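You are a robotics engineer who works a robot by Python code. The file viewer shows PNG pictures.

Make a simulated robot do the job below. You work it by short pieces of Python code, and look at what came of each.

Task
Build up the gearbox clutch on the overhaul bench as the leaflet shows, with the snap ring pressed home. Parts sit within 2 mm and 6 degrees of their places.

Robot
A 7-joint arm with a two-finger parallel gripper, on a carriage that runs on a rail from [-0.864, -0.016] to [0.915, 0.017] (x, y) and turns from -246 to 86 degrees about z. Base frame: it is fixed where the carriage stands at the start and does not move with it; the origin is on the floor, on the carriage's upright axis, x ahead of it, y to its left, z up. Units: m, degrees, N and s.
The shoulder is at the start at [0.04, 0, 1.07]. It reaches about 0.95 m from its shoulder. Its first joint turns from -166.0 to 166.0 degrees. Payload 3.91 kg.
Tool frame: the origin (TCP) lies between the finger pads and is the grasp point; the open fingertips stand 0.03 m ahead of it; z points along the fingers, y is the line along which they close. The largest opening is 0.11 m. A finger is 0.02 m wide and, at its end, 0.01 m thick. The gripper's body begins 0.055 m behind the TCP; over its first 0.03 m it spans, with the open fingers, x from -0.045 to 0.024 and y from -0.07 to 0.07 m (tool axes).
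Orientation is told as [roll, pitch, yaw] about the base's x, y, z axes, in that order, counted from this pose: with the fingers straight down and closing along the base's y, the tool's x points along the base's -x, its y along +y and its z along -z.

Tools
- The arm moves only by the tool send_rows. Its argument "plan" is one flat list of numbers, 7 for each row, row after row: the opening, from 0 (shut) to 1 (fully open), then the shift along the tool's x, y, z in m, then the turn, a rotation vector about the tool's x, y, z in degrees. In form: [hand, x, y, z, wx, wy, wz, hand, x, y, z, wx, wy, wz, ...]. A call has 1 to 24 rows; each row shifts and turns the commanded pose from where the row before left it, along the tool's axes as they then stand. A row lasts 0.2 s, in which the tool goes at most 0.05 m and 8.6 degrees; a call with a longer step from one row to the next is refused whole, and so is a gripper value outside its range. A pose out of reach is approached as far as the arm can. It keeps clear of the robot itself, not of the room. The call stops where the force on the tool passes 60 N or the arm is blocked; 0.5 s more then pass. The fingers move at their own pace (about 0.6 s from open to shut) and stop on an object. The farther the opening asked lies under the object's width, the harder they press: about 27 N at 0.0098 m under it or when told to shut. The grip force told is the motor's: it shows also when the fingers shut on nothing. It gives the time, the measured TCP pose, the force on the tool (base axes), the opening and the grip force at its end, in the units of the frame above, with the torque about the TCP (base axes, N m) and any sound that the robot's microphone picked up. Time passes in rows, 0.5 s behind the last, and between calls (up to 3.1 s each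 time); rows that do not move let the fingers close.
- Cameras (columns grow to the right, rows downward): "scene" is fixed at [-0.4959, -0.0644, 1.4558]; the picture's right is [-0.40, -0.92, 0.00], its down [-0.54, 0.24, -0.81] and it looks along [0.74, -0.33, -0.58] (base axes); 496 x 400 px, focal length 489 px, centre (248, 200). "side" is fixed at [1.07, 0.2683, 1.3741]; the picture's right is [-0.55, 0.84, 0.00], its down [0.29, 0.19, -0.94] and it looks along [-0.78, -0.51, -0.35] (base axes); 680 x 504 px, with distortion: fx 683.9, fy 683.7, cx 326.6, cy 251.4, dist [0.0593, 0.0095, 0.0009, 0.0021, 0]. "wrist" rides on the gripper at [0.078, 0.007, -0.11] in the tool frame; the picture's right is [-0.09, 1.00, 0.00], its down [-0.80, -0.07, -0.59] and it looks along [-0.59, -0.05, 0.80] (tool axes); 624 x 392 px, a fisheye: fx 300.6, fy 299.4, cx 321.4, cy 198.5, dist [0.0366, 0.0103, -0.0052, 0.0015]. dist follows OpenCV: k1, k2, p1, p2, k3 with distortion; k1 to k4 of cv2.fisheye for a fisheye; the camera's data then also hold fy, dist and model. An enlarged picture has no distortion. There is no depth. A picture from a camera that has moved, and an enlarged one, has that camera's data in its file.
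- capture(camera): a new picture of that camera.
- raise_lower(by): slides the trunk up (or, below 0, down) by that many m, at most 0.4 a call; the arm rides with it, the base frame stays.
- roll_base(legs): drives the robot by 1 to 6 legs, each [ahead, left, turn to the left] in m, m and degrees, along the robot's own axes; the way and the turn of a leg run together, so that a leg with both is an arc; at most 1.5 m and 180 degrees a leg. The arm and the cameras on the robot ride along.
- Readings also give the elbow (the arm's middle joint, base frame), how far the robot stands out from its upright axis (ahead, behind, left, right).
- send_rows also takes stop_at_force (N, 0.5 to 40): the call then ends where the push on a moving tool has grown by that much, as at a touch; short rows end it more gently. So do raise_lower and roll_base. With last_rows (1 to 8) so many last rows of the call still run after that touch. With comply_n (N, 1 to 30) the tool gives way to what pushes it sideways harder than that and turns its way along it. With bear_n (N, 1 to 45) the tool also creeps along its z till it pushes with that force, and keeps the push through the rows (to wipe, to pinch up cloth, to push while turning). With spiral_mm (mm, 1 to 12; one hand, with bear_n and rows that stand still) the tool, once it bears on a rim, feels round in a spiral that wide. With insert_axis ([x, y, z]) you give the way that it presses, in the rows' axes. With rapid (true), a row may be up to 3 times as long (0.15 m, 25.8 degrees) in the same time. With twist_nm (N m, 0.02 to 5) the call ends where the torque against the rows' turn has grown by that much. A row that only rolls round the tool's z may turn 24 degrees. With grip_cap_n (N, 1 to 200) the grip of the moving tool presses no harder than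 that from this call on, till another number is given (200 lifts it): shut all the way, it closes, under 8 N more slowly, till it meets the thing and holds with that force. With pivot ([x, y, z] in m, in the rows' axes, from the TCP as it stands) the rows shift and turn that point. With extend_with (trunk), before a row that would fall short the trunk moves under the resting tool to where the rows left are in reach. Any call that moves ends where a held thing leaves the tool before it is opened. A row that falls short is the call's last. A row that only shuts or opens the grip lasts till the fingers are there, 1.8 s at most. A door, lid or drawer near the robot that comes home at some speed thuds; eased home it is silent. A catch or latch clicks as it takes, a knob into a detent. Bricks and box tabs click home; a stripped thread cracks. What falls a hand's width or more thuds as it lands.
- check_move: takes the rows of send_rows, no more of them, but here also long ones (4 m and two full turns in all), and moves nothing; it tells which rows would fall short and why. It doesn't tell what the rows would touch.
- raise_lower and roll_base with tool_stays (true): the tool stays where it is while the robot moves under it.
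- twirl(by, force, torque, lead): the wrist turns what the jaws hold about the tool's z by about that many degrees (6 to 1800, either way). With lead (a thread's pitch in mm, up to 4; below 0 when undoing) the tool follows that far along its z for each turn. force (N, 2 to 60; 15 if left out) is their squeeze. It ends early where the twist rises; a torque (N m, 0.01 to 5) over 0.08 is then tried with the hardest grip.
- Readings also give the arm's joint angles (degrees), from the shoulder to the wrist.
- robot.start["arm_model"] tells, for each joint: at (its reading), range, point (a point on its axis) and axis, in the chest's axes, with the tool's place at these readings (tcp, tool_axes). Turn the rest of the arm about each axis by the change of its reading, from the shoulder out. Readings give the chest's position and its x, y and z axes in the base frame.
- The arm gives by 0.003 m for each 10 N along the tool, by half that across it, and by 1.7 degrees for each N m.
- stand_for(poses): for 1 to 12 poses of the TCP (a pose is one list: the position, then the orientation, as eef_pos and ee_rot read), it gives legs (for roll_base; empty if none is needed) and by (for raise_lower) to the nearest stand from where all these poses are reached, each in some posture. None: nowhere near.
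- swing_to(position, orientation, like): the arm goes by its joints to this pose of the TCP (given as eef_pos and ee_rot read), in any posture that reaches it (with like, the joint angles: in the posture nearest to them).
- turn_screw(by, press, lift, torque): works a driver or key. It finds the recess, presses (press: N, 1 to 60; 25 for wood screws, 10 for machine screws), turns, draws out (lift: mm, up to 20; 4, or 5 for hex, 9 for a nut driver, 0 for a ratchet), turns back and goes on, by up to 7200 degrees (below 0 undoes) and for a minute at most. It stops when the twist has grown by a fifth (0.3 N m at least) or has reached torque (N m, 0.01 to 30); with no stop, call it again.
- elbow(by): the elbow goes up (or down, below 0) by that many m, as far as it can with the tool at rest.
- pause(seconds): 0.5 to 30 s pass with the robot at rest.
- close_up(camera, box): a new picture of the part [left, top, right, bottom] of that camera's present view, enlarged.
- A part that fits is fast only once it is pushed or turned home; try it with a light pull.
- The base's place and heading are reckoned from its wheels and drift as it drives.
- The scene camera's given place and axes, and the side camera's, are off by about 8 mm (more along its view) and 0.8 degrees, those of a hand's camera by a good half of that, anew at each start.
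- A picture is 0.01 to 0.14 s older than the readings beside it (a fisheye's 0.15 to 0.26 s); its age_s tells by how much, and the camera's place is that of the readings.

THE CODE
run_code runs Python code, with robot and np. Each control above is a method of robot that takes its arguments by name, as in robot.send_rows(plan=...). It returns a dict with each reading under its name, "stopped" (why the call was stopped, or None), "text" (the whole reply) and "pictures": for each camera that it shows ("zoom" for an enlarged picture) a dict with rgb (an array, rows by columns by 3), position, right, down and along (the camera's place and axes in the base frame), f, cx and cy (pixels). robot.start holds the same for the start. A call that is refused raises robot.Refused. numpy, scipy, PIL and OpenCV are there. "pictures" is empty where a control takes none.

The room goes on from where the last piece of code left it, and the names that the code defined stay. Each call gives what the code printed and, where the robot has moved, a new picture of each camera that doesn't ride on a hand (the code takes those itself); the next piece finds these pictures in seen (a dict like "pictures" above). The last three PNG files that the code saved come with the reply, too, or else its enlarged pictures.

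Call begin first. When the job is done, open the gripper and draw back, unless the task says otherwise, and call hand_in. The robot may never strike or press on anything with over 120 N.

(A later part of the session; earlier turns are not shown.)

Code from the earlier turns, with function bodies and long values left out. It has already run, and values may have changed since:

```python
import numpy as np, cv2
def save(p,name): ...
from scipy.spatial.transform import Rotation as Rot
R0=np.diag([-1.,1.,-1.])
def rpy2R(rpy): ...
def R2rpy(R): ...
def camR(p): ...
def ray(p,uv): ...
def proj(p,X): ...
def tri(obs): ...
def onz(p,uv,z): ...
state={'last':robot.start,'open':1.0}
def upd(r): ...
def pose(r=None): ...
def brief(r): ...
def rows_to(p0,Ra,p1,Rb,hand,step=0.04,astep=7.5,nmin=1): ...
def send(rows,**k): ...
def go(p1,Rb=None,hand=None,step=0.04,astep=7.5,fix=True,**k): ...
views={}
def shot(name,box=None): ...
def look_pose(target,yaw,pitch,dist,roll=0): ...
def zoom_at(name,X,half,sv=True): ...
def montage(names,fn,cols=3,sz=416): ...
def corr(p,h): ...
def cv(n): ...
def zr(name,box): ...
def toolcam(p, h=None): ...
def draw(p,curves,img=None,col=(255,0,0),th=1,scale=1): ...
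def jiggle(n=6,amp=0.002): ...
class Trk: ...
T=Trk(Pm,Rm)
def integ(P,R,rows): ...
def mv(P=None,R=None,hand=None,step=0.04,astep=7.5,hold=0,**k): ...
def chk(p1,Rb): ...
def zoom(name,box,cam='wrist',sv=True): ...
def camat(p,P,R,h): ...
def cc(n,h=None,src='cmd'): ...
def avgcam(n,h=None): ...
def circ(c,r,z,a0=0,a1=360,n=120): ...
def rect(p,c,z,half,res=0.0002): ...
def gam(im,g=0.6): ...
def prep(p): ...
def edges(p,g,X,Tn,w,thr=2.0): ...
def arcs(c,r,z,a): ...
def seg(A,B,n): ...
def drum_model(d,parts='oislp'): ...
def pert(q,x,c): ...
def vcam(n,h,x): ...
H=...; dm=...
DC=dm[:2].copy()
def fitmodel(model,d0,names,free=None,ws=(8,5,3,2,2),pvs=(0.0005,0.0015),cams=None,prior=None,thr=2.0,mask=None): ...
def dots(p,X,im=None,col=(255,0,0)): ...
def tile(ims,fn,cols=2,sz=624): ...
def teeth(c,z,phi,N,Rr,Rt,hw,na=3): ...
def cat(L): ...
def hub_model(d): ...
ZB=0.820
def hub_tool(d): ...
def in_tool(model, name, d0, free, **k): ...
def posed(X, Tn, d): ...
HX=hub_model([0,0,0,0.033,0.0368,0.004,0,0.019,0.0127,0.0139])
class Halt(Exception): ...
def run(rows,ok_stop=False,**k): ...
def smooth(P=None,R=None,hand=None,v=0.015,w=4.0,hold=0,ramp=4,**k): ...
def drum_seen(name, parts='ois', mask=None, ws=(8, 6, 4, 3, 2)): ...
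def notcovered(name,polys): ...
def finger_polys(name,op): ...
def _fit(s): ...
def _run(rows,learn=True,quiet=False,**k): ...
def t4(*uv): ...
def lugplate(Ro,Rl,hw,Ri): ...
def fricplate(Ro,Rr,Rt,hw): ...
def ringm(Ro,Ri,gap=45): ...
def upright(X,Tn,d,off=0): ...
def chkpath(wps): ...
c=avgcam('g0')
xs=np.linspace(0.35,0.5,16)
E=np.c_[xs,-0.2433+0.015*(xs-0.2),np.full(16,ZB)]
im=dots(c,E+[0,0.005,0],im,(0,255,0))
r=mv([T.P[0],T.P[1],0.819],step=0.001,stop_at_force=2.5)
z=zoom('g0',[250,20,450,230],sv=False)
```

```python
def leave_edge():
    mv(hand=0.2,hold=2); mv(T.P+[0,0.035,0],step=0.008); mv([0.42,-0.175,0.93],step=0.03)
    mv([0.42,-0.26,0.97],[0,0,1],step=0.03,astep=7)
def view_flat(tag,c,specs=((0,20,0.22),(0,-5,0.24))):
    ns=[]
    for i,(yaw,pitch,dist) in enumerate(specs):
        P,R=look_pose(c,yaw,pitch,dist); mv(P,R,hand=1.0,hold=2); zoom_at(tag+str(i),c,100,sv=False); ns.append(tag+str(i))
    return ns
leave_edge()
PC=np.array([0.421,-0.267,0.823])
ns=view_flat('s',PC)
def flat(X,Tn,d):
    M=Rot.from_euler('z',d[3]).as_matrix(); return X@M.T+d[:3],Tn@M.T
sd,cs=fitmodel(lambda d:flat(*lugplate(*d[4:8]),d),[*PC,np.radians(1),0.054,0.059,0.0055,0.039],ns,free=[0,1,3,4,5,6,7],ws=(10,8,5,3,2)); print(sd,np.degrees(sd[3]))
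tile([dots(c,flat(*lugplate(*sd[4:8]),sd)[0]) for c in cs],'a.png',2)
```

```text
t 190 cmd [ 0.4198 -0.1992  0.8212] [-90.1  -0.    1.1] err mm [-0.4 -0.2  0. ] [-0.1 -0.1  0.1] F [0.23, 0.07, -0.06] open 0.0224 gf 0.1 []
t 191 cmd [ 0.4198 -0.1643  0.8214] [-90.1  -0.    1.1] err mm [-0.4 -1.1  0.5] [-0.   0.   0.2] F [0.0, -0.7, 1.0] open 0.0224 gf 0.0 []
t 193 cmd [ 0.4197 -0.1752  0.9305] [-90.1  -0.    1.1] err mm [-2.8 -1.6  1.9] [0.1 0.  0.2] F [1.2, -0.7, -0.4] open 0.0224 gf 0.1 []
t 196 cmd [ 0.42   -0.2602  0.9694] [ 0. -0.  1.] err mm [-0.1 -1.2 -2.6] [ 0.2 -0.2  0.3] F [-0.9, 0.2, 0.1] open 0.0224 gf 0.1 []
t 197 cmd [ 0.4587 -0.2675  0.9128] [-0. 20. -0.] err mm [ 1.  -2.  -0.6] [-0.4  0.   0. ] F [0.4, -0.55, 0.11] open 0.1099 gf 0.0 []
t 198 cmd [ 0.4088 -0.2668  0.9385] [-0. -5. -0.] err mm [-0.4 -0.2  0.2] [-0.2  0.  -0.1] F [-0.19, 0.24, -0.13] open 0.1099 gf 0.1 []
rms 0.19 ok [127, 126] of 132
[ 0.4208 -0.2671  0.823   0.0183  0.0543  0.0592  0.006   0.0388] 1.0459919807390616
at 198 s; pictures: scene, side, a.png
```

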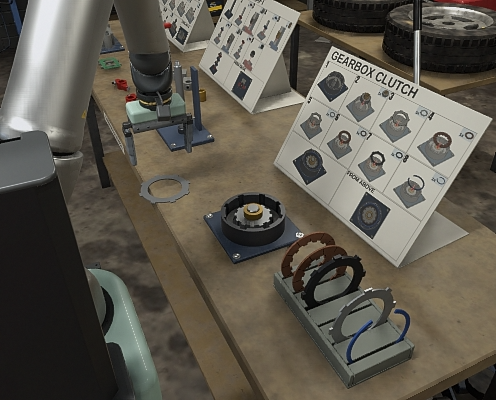

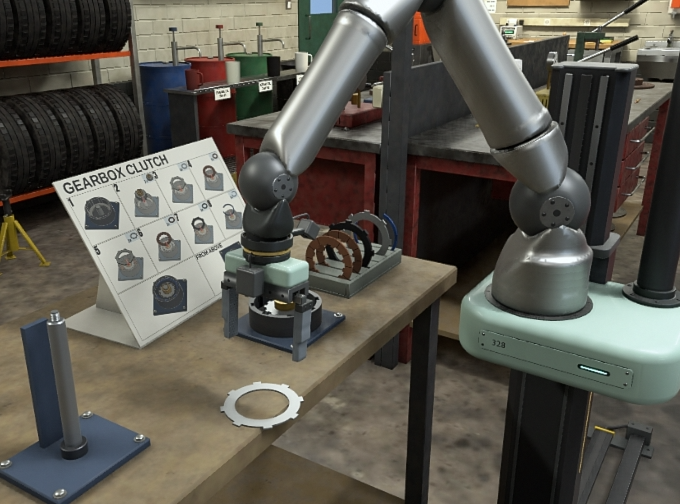

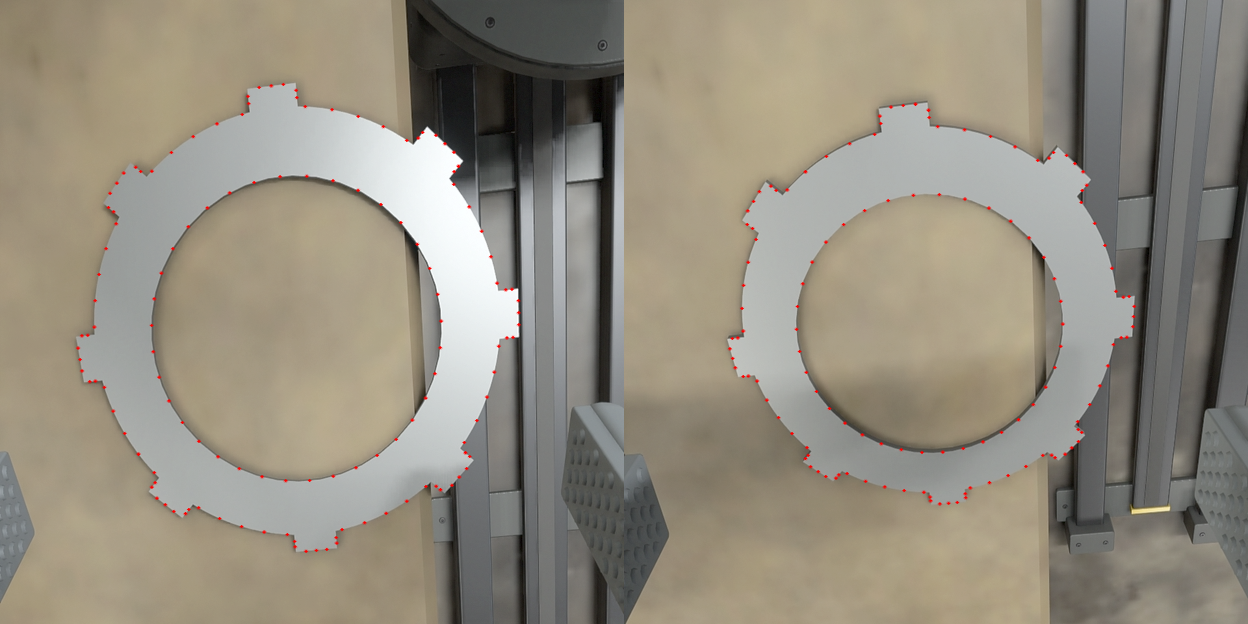

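```python
SP=sd[4:8].copy()
def enter(c,yaw,op,zt=0.850):
    mv([c[0],c[1],0.90],[0,0,yaw],hand=op/0.11,hold=1)
    mv([c[0],c[1],zt+0.006],step=0.012,hold=2)
    r=mv([c[0],c[1],zt-0.003],step=0.0007,stop_at_force=2.5); return r
r=enter(sd,-89,0.044); print(r['eef_pos'])
z=zoom('g0',[180,5,460,245],sv=False); a=gam(z['rgb'],0.8)
r=mv(hand=0.052/0.11,hold=2)
r=mv(hand=0.064/0.11,hold=3)
z=zoom('g1',[180,5,460,245],sv=False); b=gam(z['rgb'],0.8)
tile([a,b],'a.png',2)
```

```text
t 201 cmd [ 0.4208 -0.267   0.9   ] [  0.   0. -89.] err mm [-0.3  1.6 -0.1] [ 0.1 -0.1 -0.2] F [-0.8, -0.1, 0.3] open 0.0437 gf 0.1 []
t 202 cmd [ 0.4208 -0.267   0.856 ] [  0.   0. -89.] err mm [ 0.3  1.8 -0.3] [ 0.1 -0.2  0.1] F [0.62, 0.16, -0.18] open 0.0437 gf 0.0 []
STOP stopped in row 11: the force on the tool changed by as much as was asked; the commanded pose now lies on the row's line, as far along as the tool got ["stopped in row 11: the force on the tool changed by as much as was asked; the commanded pose now lies on the row's line, as far along as the tool got"]
t 205 cmd [ 0.4208 -0.2671  0.8506] [  0.   0. -89.] err mm [0.  0.2 3.6] [ 0.1 -0.2  0.1] F [0.0, -0.1, 0.7] open 0.0437 gf 0.1 []
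[0.4208, -0.2669, 0.8506]
t 206 cmd [ 0.4208 -0.2671  0.8506] [  0.   0. -89.] err mm [-0.1  0.2 -0. ] [ 0.1 -0.1  0.1] F [-0.27, -0.21, -0.3] open 0.0516 gf 0.0 []
t 212 cmd [ 0.4208 -0.267   0.8506] [  0.   0. -89.] err mm [-0.1  0.2 -0. ] [-0.  -0.1  0.1] F [-0.49, 0.06, 0.08] open 0.059 gf 0.1 []
at 212 s; pictures: scene, side, a.png
```

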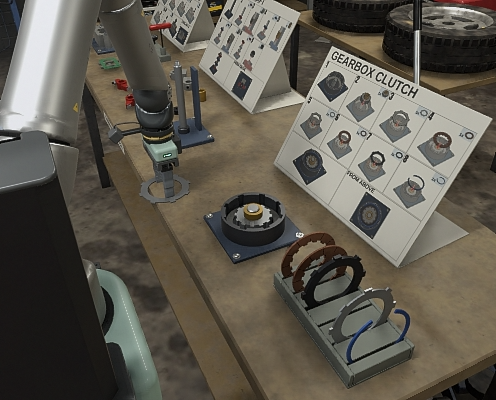

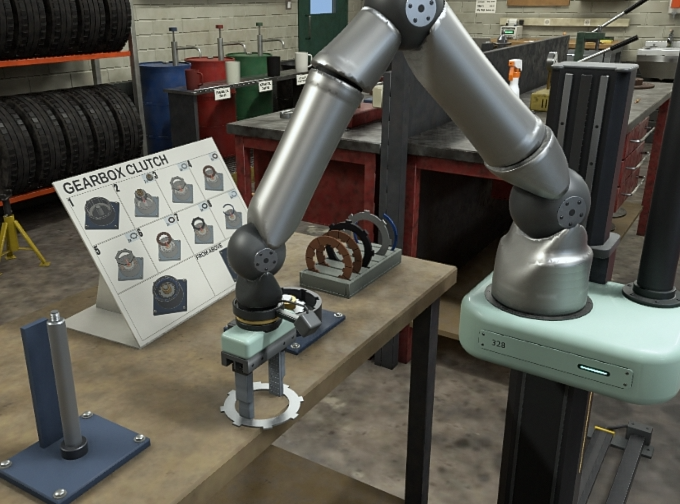

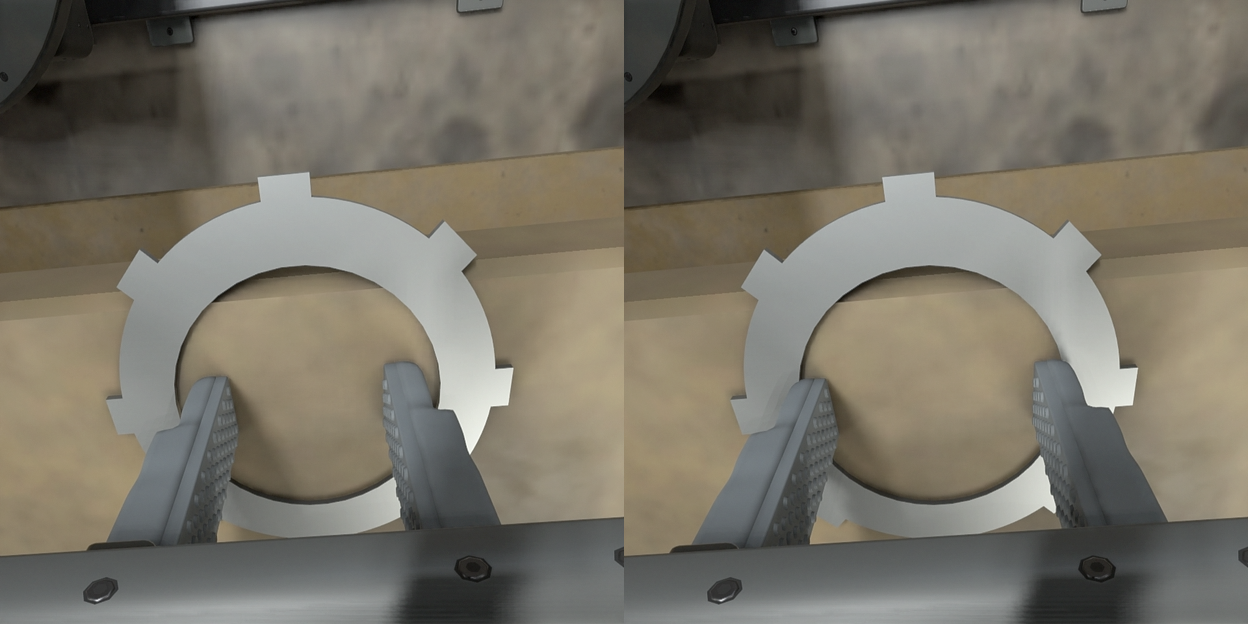

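```python
SX=lugplate(*SP)
def held(name,MX,d0,op,box=[180,5,460,245],ws=(6,4,3,2),free=range(6)):
    zoom(name,box,sv=False)
    d,c=in_tool(lambda d:posed(*MX,d),name,d0,free,ws=ws,mask=notcovered(name,finger_polys(name,op)))
    print('held: mm',(d[:3]*1000).round(2),'deg',np.degrees(d[3:]).round(2)); return d,c[0]
d,c=held('g1',SX,[0,0,0.027,0,0,0],0.059)
r=mv(T.P+[0,0,0.004],step=0.001)
d,c=held('g2',SX,d,0.059)
r=upd(robot.pause(seconds=3)); print(r['mean force'],r['opening'])
d,c=held('g2',SX,d,0.059)
tile([dots(c,posed(*SX,d)[0])],'a.png',1,700)
```

```text
rms 0.08 ok [71] of 132
held: mm [ 0.36 -0.02 27.65] deg [0.08 0.05 0.05]
t 213 cmd [ 0.4208 -0.267   0.8542] [  0.   0. -89.] err mm [ 0.1  0.3 -1.6] [ 0.1 -0.1  0.1] F [-0.1, -0.1, -0.8] open 0.0586 gf 0.1 []
rms 0.08 ok [71] of 132
held: mm [ 0.37 -0.02 27.62] deg [0.11 0.01 0.06]
[0.13, 0.04, -1.02] 0.0586
rms 0.08 ok [72] of 132
held: mm [ 0.36 -0.01 27.64] deg [0.12 0.03 0.05]
at 216 s; pictures: scene, side, a.png
```

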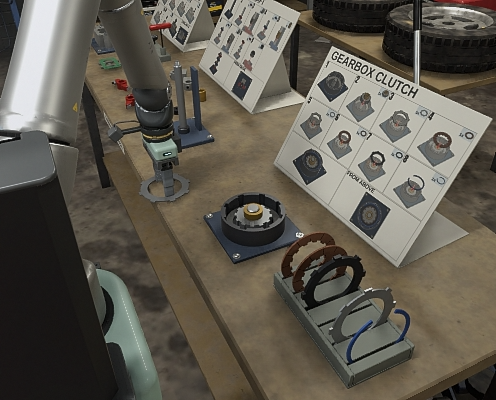

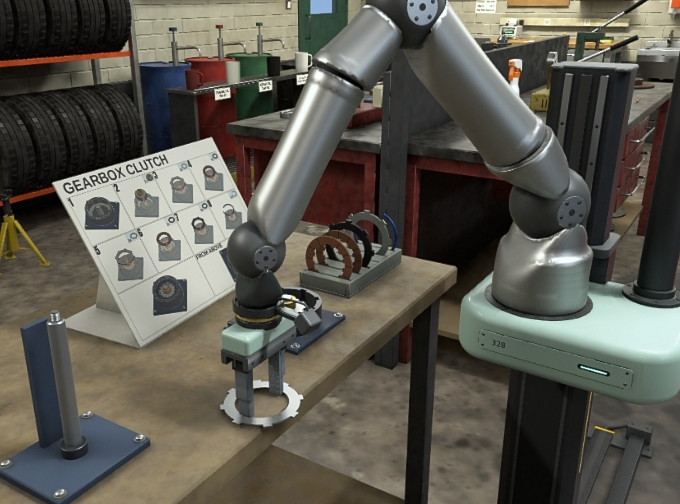

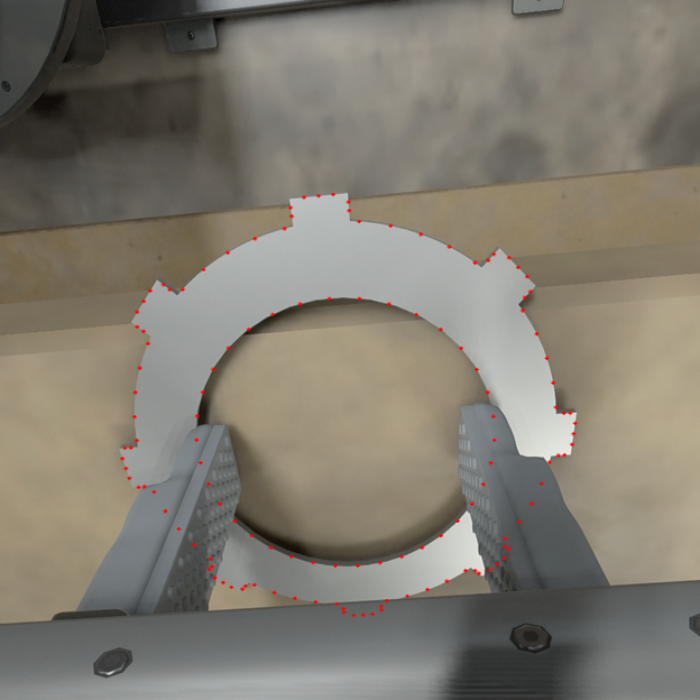

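```python
def carry(MX,d,op,yaw=-89):
    smooth([0.365,DC[1],0.858],v=0.008); d,c=held('g2',MX,d,op)
    smooth([0.35,DC[1],0.913],v=0.006); d,c=held('g2',MX,d,op)
    smooth([DC[0],DC[1],0.913],[0,0,yaw],v=0.008,hold=2); d,c=held('g2',MX,d,op)
    return d
def align(MX,d,op,Rout=0.060,parts='ois',show=True,free=range(6)):
    d,ct=held('g3',MX,d,op,free=free)
    t=toolcam(views['g3'],H)
    def m(i,X,e):
        ok=notcovered('g3',finger_polys('g3',op))(i,X,e)
        # hide what lies behind the held plate
        dr=ray(t,e); s=(d[2]+0.0015-t['position'][2])/dr[:,2]; q=t['position']+dr*s[:,None]-d[:3]
        rr=np.hypot(q[:,0],q[:,1]); return ok&((rr>Rout+0.0012)|(rr<0.032))
    c,P,R=drum_seen('g3',parts=parts,mask=m,ws=(6,4,3,2))
    Pw=P+R@d[:3]; Mw=R@Rot.from_rotvec(d[3:]).as_matrix()@R0; ang=np.degrees(np.arctan2(Mw[1,0],Mw[0,0]))
    print('tool',P,R2rpy(R).round(2),'plate off mm',((Pw[:2]-DC)*1000).round(2),'top z %.4f'%Pw[2],'ang %.2f'%ang,'tilt',np.degrees(Mw[:2,2]).round(2))
    if show:
        im=dots(ct,posed(*MX,d)[0]); im=dots(c,drum_model(dm,parts)[0],im,(0,255,0)); tile([im],'a.png',1,900)
    return d,Pw,ang,c
d=carry(SX,d,0.059)
d,Pw,ang,c=align(SX,d,0.059,parts='oisp')
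```

```text
t 220 cmd [ 0.365  -0.3866  0.8577] [  0.1   0.  -89. ] err mm [ 0.  -0.1 -1.4] [ 0.1 -0.1 -0. ] F [0.7, 0.5, -0.9] open 0.0586 gf 0.1 []
rms 0.07 ok [71] of 132
held: mm [ 0.37 -0.   27.63] deg [ 0.14 -0.02  0.05]
t 223 cmd [ 0.35   -0.3867  0.9126] [  0.1   0.1 -89. ] err mm [-0.5 -1.4 -1.9] [ 0.1 -0.1  0.1] F [0.4, 0.3, 0.4] open 0.0586 gf 0.0 []
rms 0.09 ok [72] of 132
held: mm [ 0.35 -0.03 27.63] deg [0.11 0.01 0.05]
t 229 cmd [ 0.2027 -0.3867  0.9127] [  0.   0. -89.] err mm [-1.  -1.5 -1.7] [ 0.  -0.2  0.1] F [0.18, -0.01, -1.08] open 0.0586 gf 0.2 []
rms 0.15 ok [64] of 132
held: mm [ 0.39 -0.01 27.62] deg [0.11 0.02 0.05]
rms 0.15 ok [62] of 132
held: mm [ 0.4  -0.01 27.61] deg [0.09 0.01 0.04]
rms 0.08 ok [38] of 224
tool [ 0.2019 -0.3875  0.9119] [  0.15   0.01 -88.94] plate off mm [-0.82 -0.54] top z 0.8843 ang -88.98 tilt [-0.06 -0.02]
at 229 s; pictures: scene, side, a.png
```

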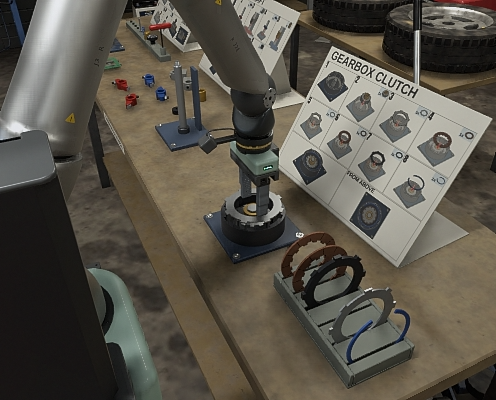

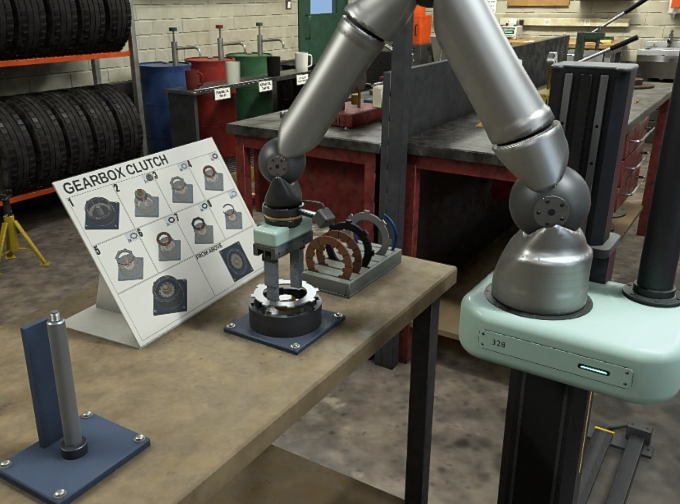

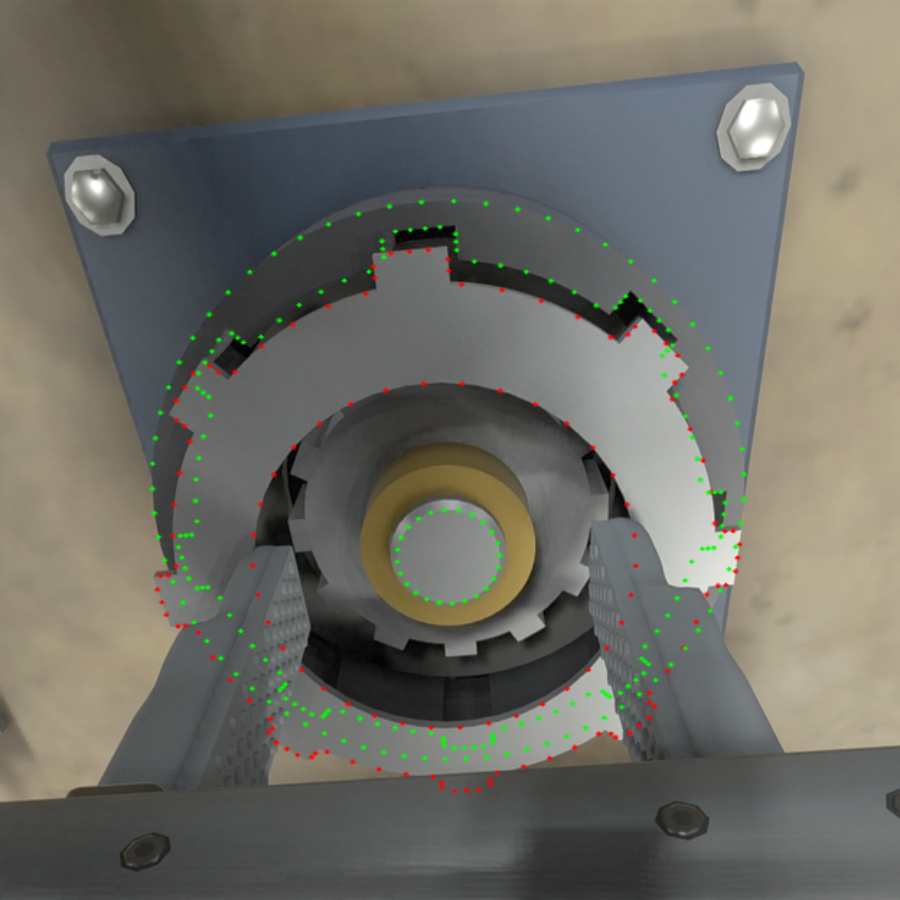

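```python
mv(T.P+[0.0008,0.0005,-0.0115],step=0.002,hold=2)
d,Pw,ang,c=align(SX,d,0.059,Rout=0.0595,parts='op')
```

```text
t 231 cmd [ 0.2034 -0.3863  0.9011] [  0.   0. -89.] err mm [-1.9 -1.2 -0.3] [ 0.1 -0.1  0.1] F [-0.07, -0.14, -1.45] open 0.0586 gf 0.0 []
rms 0.20 ok [71] of 132
held: mm [ 0.43  0.   27.58] deg [0.16 0.01 0.05]
rms 0.11 ok [43] of 96
tool [ 0.2021 -0.387   0.9004] [  0.08   0.09 -88.9 ] plate off mm [-0.63  0.09] top z 0.8729 ang -88.95 tilt [ 0.08 -0.1 ]
at 231 s; pictures: scene, side, a.png
```

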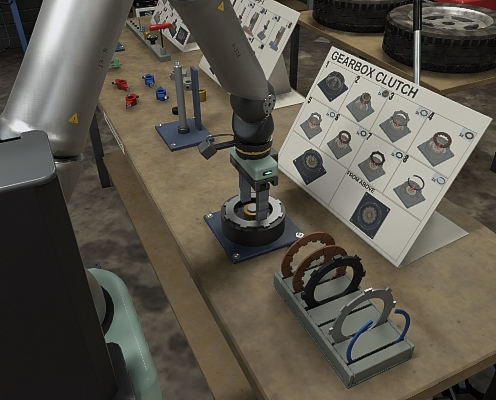

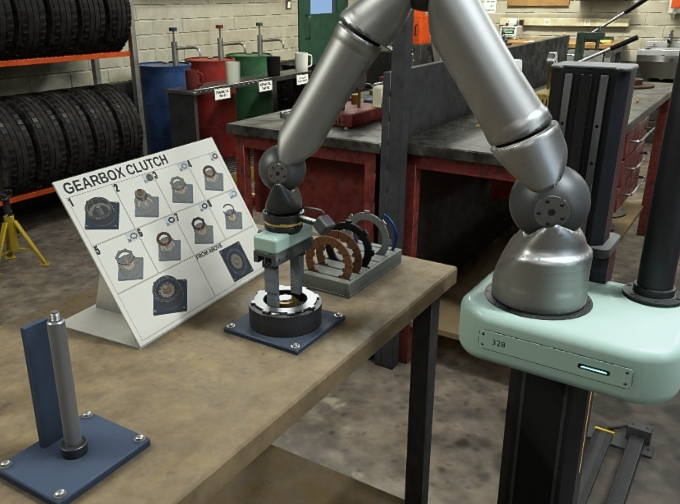

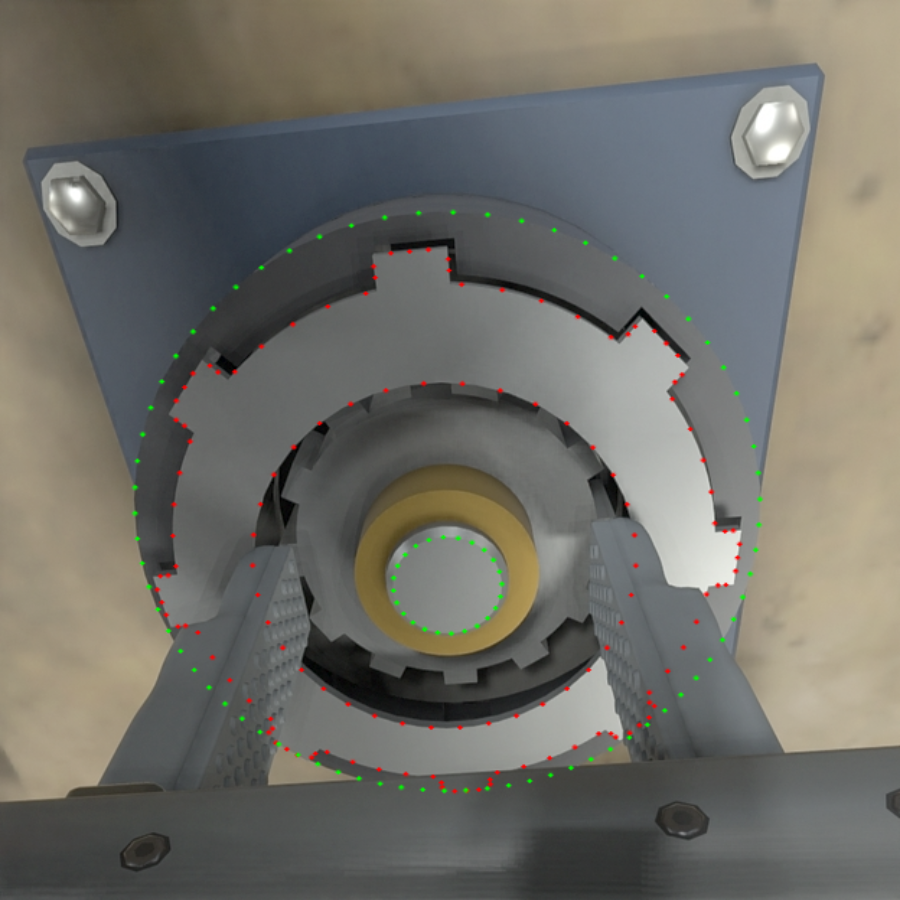

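```python
mv(T.P+[0.0007,-0.0001,-0.0005],hold=2)
d,Pw,ang,c=align(SX,d,0.059,Rout=0.0595,parts='op',show=False)
r=mv([T.P[0],T.P[1],0.8865],step=0.0007,stop_at_force=2.5); print(r['eef_pos'])
d,Pw,ang,c=align(SX,d,0.059,Rout=0.055,parts='op')
```

```text
t 231 cmd [ 0.2041 -0.3865  0.9006] [  0.   0. -89.] err mm [-0.5 -1.1 -0.1] [ 0.1 -0.1  0.1] F [-0.39, -0.11, -0.73] open 0.0586 gf 0.1 []
rms 0.19 ok [68] of 132
held: mm [ 0.42 -0.   27.56] deg [ 0.16 -0.03  0.06]
rms 0.14 ok [46] of 96
tool [ 0.203  -0.3874  0.9001] [  0.07   0.02 -88.91] plate off mm [ 0.31 -0.4 ] top z 0.8725 ang -88.97 tilt [0.09 0.01]
STOP stopped in row 19: the force on the tool changed by as much as was asked; the commanded pose now lies on the row's line, as far along as the tool got ["stopped in row 19: the force on the tool changed by as much as was asked; the commanded pose now lies on the row's line, as far along as the tool got"]
t 236 cmd [ 0.204  -0.3865  0.8883] [  0.   0. -89.] err mm [-0.9  0.3  1.8] [-0.  -0.1  0.1] F [-0.4, -0.8, 0.3] open 0.0586 gf 0.0 []
[0.2032, -0.3862, 0.8883]
rms 0.15 ok [47] of 132
held: mm [ 0.39 -0.   27.59] deg [0.21 0.1  0.06]
rms 0.15 ok [50] of 96
tool [ 0.2033 -0.3865  0.8878] [  0.06   0.01 -88.9 ] plate off mm [0.52 0.47] top z 0.8602 ang -88.96 tilt [ 0.16 -0.1 ]
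at 236 s; pictures: scene, side, a.png
```

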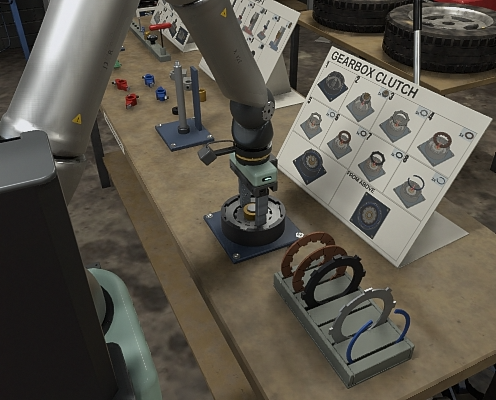

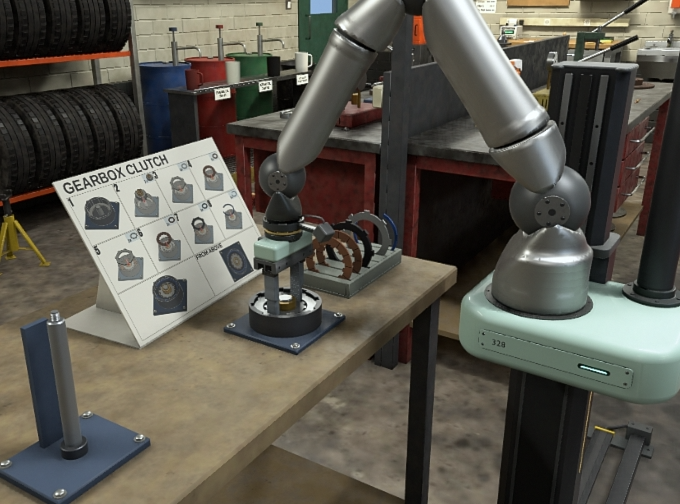

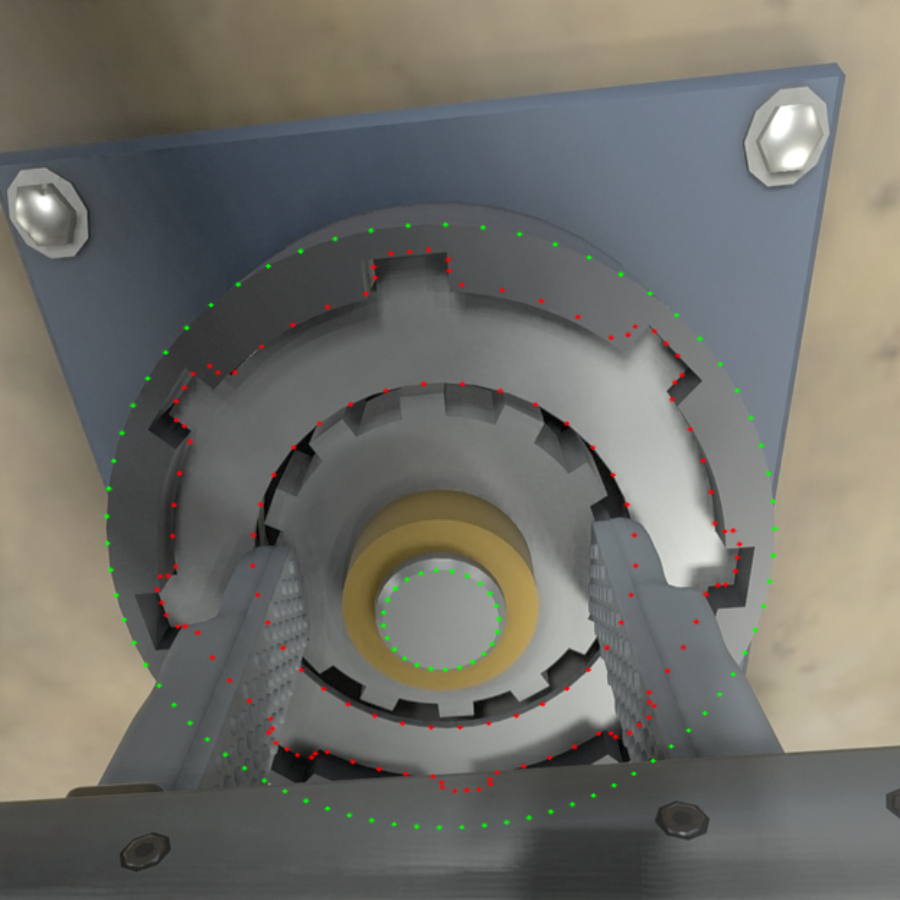

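```python
def inspect(tag,specs=((-90,20,0.21),(-90,-10,0.24))):
    ns=[];cs=[]
    for i,(yaw,pitch,dist) in enumerate(specs):
        P,R=look_pose(np.r_[DC,0.86],yaw,pitch,dist); mv(P,R,hand=1.0,hold=2,quiet=True); zoom_at(tag+str(i),np.r_[DC,0.86],100,sv=False); ns.append(tag+str(i))
        cs.append(drum_seen(ns[-1],parts='oisp')[0])
    tile([gam(c['rgb'],0.65) for c in cs],'a.png',2,700)
    return ns,cs
mv(T.P+[-0.0003,-0.0002,0.0006],hold=0)
r=mv(hand=0.048/0.11,hold=2)
mv(T.P+[0,0,0.05],step=0.01)
ns,cs=inspect('i')
def seated(MX,d0,ns,cs,free=(0,1,2,3),rmax=0.05,ws=(6,4,3,2)):
    X,Tn=MX; k=np.hypot(X[:,0],X[:,1])<rmax; MX=(X[k],Tn[k])
    d,_=fitmodel(lambda d:flat(*MX,d),d0,ns,free=list(free),cams=cs,pvs=(1e-6,1e-6),ws=ws)
    print('off mm',((d[:2]-DC)*1000).round(2),'top z %.4f'%d[2],'ang %.2f'%np.degrees(d[3])); return d
dS=seated(SX,[*DC,0.8445,0.017],ns,cs,free=(0,1,2))
dH=seated(HX,[*DC,0.8578,0.017],ns,cs)
tile([dots(c,flat(*HX,dH)[0],dots(c,flat(*SX,dS)[0]),(0,255,0)) for c in cs],'a.png',2,700)
```

```text
t 236 cmd [ 0.2037 -0.3867  0.8886] [  0.1   0.  -89. ] err mm [-0.5 -0.4 -0.6] [ 0.1 -0.1  0.1] F [-1.4, 0.3, -0.9] open 0.0586 gf 0.0 []
t 237 cmd [ 0.2036 -0.3868  0.8885] [  0.1   0.  -89. ] err mm [-0.4 -0.4 -0.4] [ 0.1 -0.   0.1] F [-0.36, 0.04, 0.1] open 0.0487 gf 0.1 []
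t 239 cmd [ 0.2036 -0.3868  0.9385] [  0.1   0.  -89. ] err mm [-0.7 -0.5  0.3] [ 0.1 -0.  -0. ] F [0.5, 0.1, -0.2] open 0.0487 gf 0.0 []
rms 0.18 ok [177] of 224
rms 0.16 ok [191] of 224
rms 0.29 ok [22, 18] of 36
off mm [-0.28 -0.08] top z 0.8438 ang 0.97
rms 0.24 ok [159, 162] of 192
off mm [-0.16 -0.12] top z 0.8577 ang 1.08
at 242 s; pictures: scene, side, a.png
```

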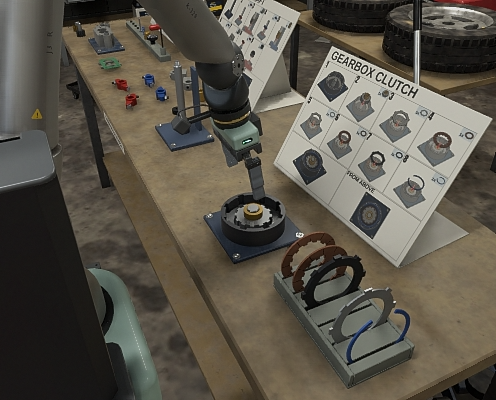

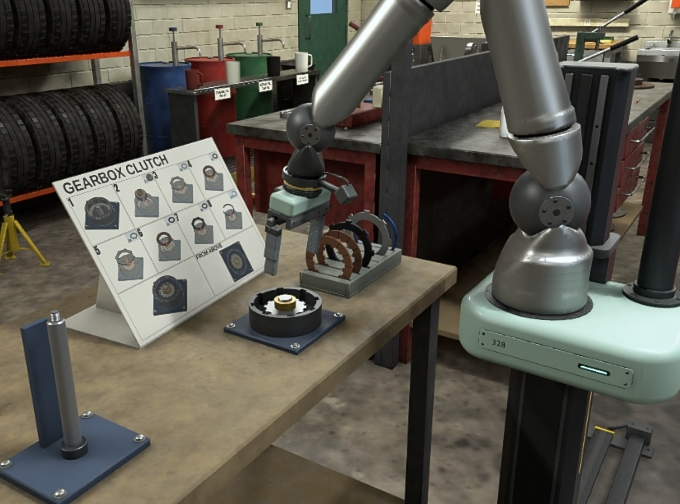

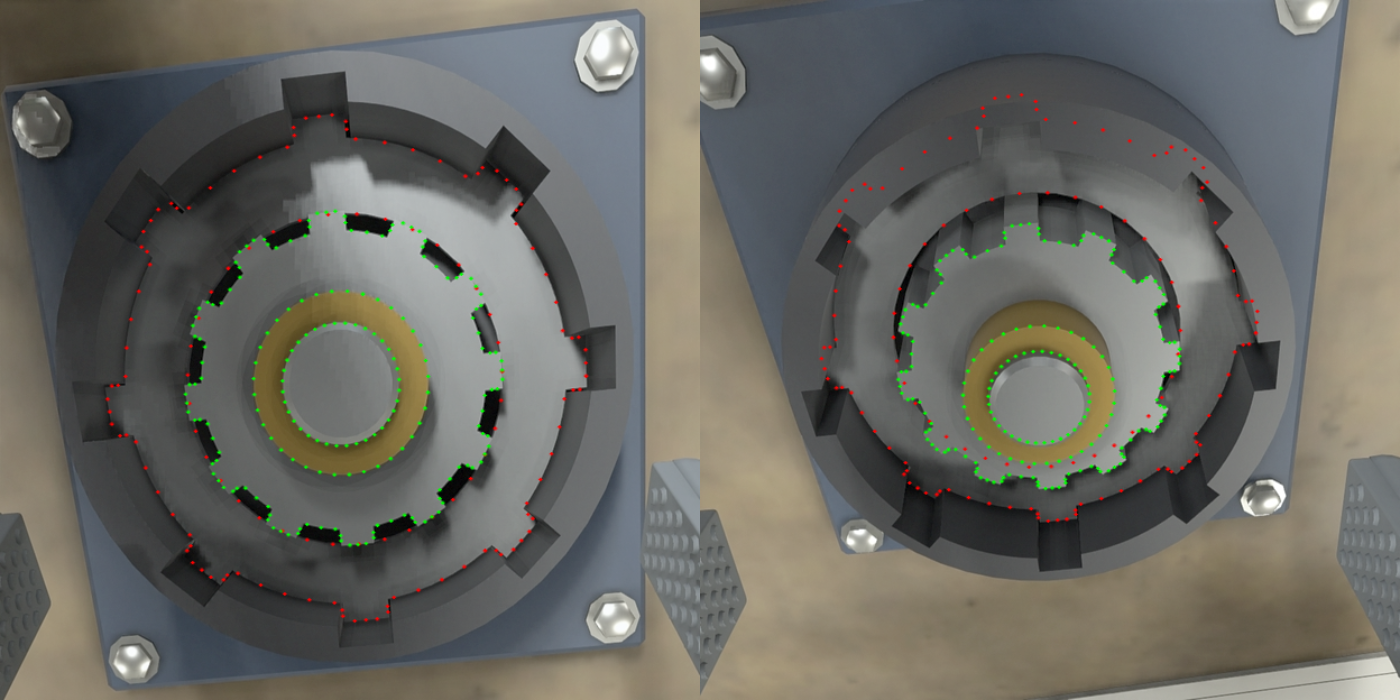

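```python
def over(x,y,zt):
    mv([T.P[0],T.P[1],max(T.P[2],1.02)],quiet=True); mv([x,y,1.02],[0,0,-89],hand=0.2,quiet=True)
    mv([x,y,zt+0.035],step=0.015,hold=2)
    zoom('g0',[220,20,420,220],sv=False); return avgcam('g0')
c=over(0.029,-0.4100,0.945)
X,_=upright(*fricplate(0.053,0.038,0.034,0.004),np.r_[0.029,-0.4100,0.877,np.radians(15),0,0.017],0)
tile([dots(c,X[X[:,2]>0.865])],'a.png',1,700)
```

```text
t 245 cmd [ 0.029  -0.4099  0.9802] [ -0.  -0. -89.] err mm [-1.   0.9  1.7] [-0.2  0.1  0.2] F [-0.07, 0.25, -0.28] open 0.0224 gf 0.1 []
at 245 s; pictures: scene, side, a.png
```

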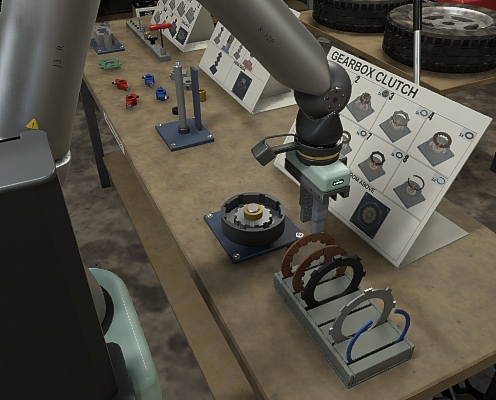

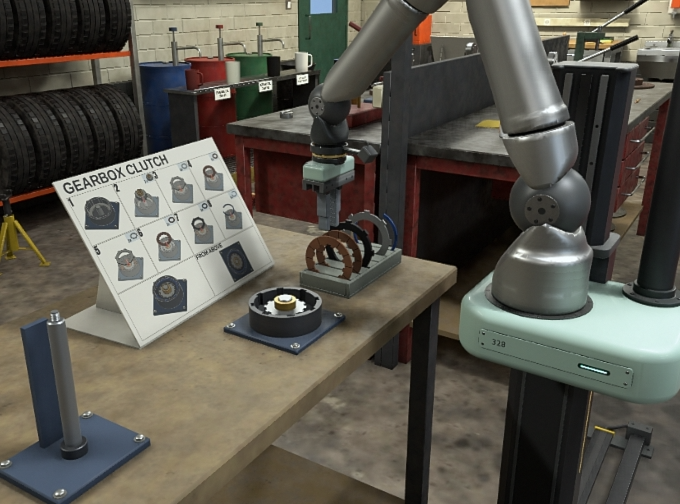

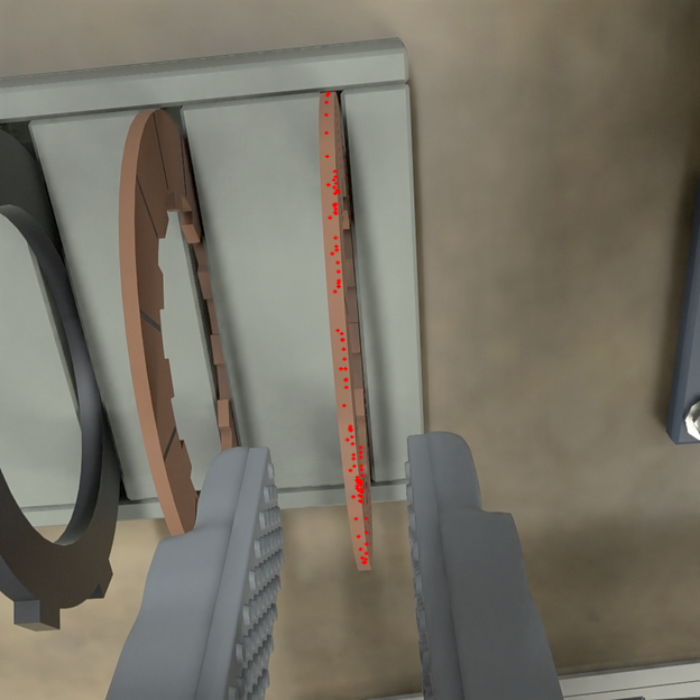

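```python
def pull(x,y,z):
    r=mv([x,y,z],step=0.005,stop_at_force=5,quiet=True); assert not r['stopped']
    r=mv(hand=0.0,hold=3); assert r['opening']>0.001
    r=smooth(T.P+[0,0,0.02],v=0.004,hold=2); assert abs(r['mean force'][2])<4
    r=smooth([T.P[0],T.P[1],1.09],v=0.012,hold=2); assert r['opening']>0.001
def to_edge():
    smooth([0.15,-0.39,1.08],[0,0,-45],v=0.018,w=4)
    smooth([0.42,-0.36,1.01],[0,0,1],v=0.018,w=4)
    smooth([0.42,-0.225,0.93],[-90,0,1],v=0.015,w=4)
    smooth([0.42,-0.199,0.838],v=0.012,hold=2)
pull(0.029,-0.4100,0.945); to_edge()
z=zoom('g0',[250,20,450,230],sv=False); tile([gam(z['rgb'],0.7)],'a.png',1,500)
```

```text
t 248 cmd [ 0.029  -0.41    0.9448] [ -0.  -0. -89.] err mm [-0.2  0.1 -0.5] [ 0.  -0.1  0.1] F [-0.14, -0.12, -0.19] open 0.0027 gf 27.2 []
t 251 cmd [ 0.0289 -0.41    0.9647] [  0.  -0. -89.] err mm [-1.1 -0.6 -1.1] [ 0.  -0.1  0.1] F [-0.03, 0.17, -0.96] open 0.0027 gf 27.0 []
t 254 cmd [ 0.0289 -0.41    1.09  ] [  0.  -0. -89.] err mm [-0.5  0.5  0.3] [ 0.  -0.1  0.1] F [0.05, 0.17, -0.62] open 0.0027 gf 27.1 []
t 257 cmd [ 0.15   -0.39    1.0799] [ -0.  -0. -45.] err mm [-0.9  0.4 -1.1] [-0.1  0.2 -0.1] F [0.1, 0.3, -1.5] open 0.0027 gf 27.0 []
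t 261 cmd [ 0.42   -0.36    1.0097] [-0.  0.  1.] err mm [-0.6  0.6 -2.2] [-0.1  0.1 -0.1] F [-0.2, 0.0, 0.0] open 0.0027 gf 27.2 []
t 268 cmd [ 0.42   -0.2251  0.9301] [-90.  -0.   1.] err mm [-0.5 -1.2  0.4] [ 0.2 -0.2  0.1] F [0.4, -0.8, -1.3] open 0.0027 gf 27.0 []
t 270 cmd [ 0.4199 -0.199   0.8379] [-90.  -0.   1.] err mm [-1.1 -0.6 -0.9] [ 0.2 -0.1  0.1] F [-0.45, 0.38, -0.73] open 0.0027 gf 26.5 []
at 271 s; pictures: scene, side, a.png
```

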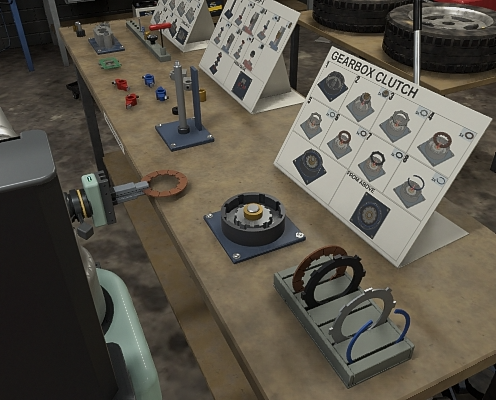

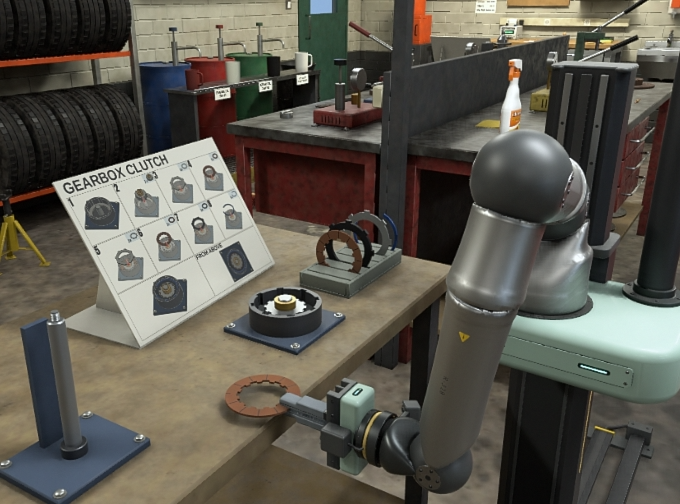

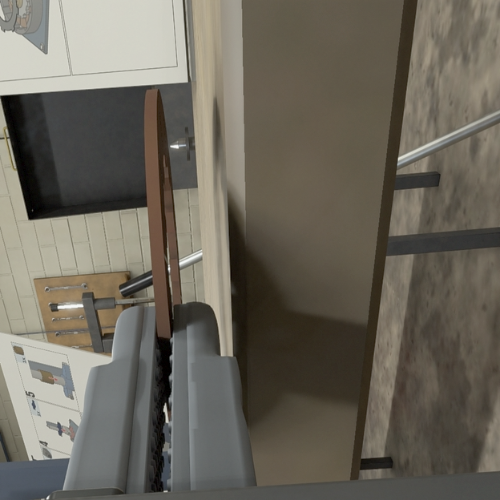

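```python
print(state['last']['elbow'],state['last']['joint angles'])
def lay():
    r=mv([T.P[0],T.P[1],0.818],step=0.001,stop_at_force=2.5); print(r['eef_pos']); assert r['eef_pos'][2]<0.826
lay(); leave_edge()
PC=np.array([0.421,-0.267,0.8235]); ns=view_flat('s',PC)
best=None
for ph in (1,8.5,16,23.5):
    fd,cs=fitmodel(lambda d:flat(*fricplate(*d[4:8]),d),[*PC,np.radians(ph),0.053,0.0378,0.034,0.004],ns,free=[0,1,3,4,5,6,7],ws=(10,8,5,3,2)); print(fd,np.degrees(fd[3]))
    X,Tn=flat(*fricplate(*fd[4:8]),fd); sc=sum(edges(c,prep(views[n]),X,Tn,1.5,4)[2].sum() for c,n in zip(cs,ns))
    if best is None or sc>best[0]: best=(sc,fd,cs)
_,fd,cs=best
tile([dots(c,flat(*fricplate(*fd[4:8]),fd)[0],col=(0,255,0)) for c in cs],'a.png',2,700)
```

```text
[0.3954, 0.0582, 1.1933] [-11.0, 65.7, -10.3, 118.8, -85.1, 80.0, 93.3]
STOP stopped in row 19: the force on the tool changed by as much as was asked; the commanded pose now lies on the row's line, as far along as the tool got ["stopped in row 19: the force on the tool changed by as much as was asked; the commanded pose now lies on the row's line, as far along as the tool got"]
t 275 cmd [ 0.42  -0.199  0.821] [-90.  -0.   1.] err mm [0.2 0.  3. ] [0.1 0.  0.2] F [0.0, 0.3, -0.1] open 0.0027 gf 27.0 []
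[0.4201, -0.199, 0.821]
t 276 cmd [ 0.42  -0.199  0.821] [-90.  -0.   1.] err mm [0.1 0.  0. ] [0.1 0.  0.2] F [0.19, 0.25, -0.23] open 0.0217 gf 0.0 []
t 277 cmd [ 0.4199 -0.1639  0.8215] [-90.   -0.    1.1] err mm [-1.2  1.5  1.5] [0.1 0.  0.2] F [-0.1, 1.0, 0.5] open 0.0217 gf 0.1 []
t 278 cmd [ 0.4201 -0.1751  0.9299] [-89.9  -0.    1.1] err mm [ 1.2 -1.2 -0.6] [ 0.2 -0.1  0.1] F [-0.6, -0.7, -1.0] open 0.0217 gf 0.2 []
t 282 cmd [ 0.4199 -0.2601  0.9702] [-0.  0.  1.] err mm [-1.1 -1.1  1.1] [-0.1  0.3 -0.1] F [0.1, 0.1, -0.5] open 0.0217 gf 0.1 []
t 282 cmd [ 0.4585 -0.2674  0.9137] [-0. 20. -0.] err mm [-1.6 -0.2  2.3] [-0.2  0.2 -0. ] F [0.58, -0.26, 0.17] open 0.1098 gf 0.2 []
t 284 cmd [ 0.4088 -0.2669  0.939 ] [-0. -5. -0.] err mm [-0.9 -1.6 -0.2] [-0.4  0.2 -0.1] F [-0.49, -0.28, 0.15] open 0.1098 gf 0.1 []
code18:30: RuntimeWarning: invalid value encountered in arcsin
  L=[]; o=np.array([c[0],c[1],z]); da=np.degrees(np.arcsin(hw/Rr))
Traceback (most recent call last):
  File "code47", line 9, in <module>
    fd,cs=fitmodel(lambda d:flat(*fricplate(*d[4:8]),d),[*PC,np.radians(ph),0.053,0.0378,0.034,0.004],ns,free=[0,1,3,4,5,6,7],ws=(10,8,5,3,2)); print(fd,np.degrees(fd[3]))
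          ~~~~~~~~^^^^^^^^^^^^^^^^^^^^^^^^^^^^^^^^^^^^^^^^^^^^^^^^^^^^^^^^^^^^^^^^^^^^^^^^^^^^^^^^^^^^^^^^^^^^^^^^^^^^^^^^^^^^^^^^^^^^^^^^^^^^
  File "code18", line 16, in fitmodel
    J=approx_derivative(res,x,method='2-point',abs_step=1e-6); x=x-np.linalg.lstsq(J,res(x),rcond=None)[0]*0.8
                                                                   ~~~~~~~~~~~~~~~^^^^^^^^^^^^^^^^^^^^^
numpy.linalg.LinAlgError: SVD did not converge in Linear Least Squares
at 284 s; pictures: scene, side, 383_zoom.png, 386_zoom.png
```

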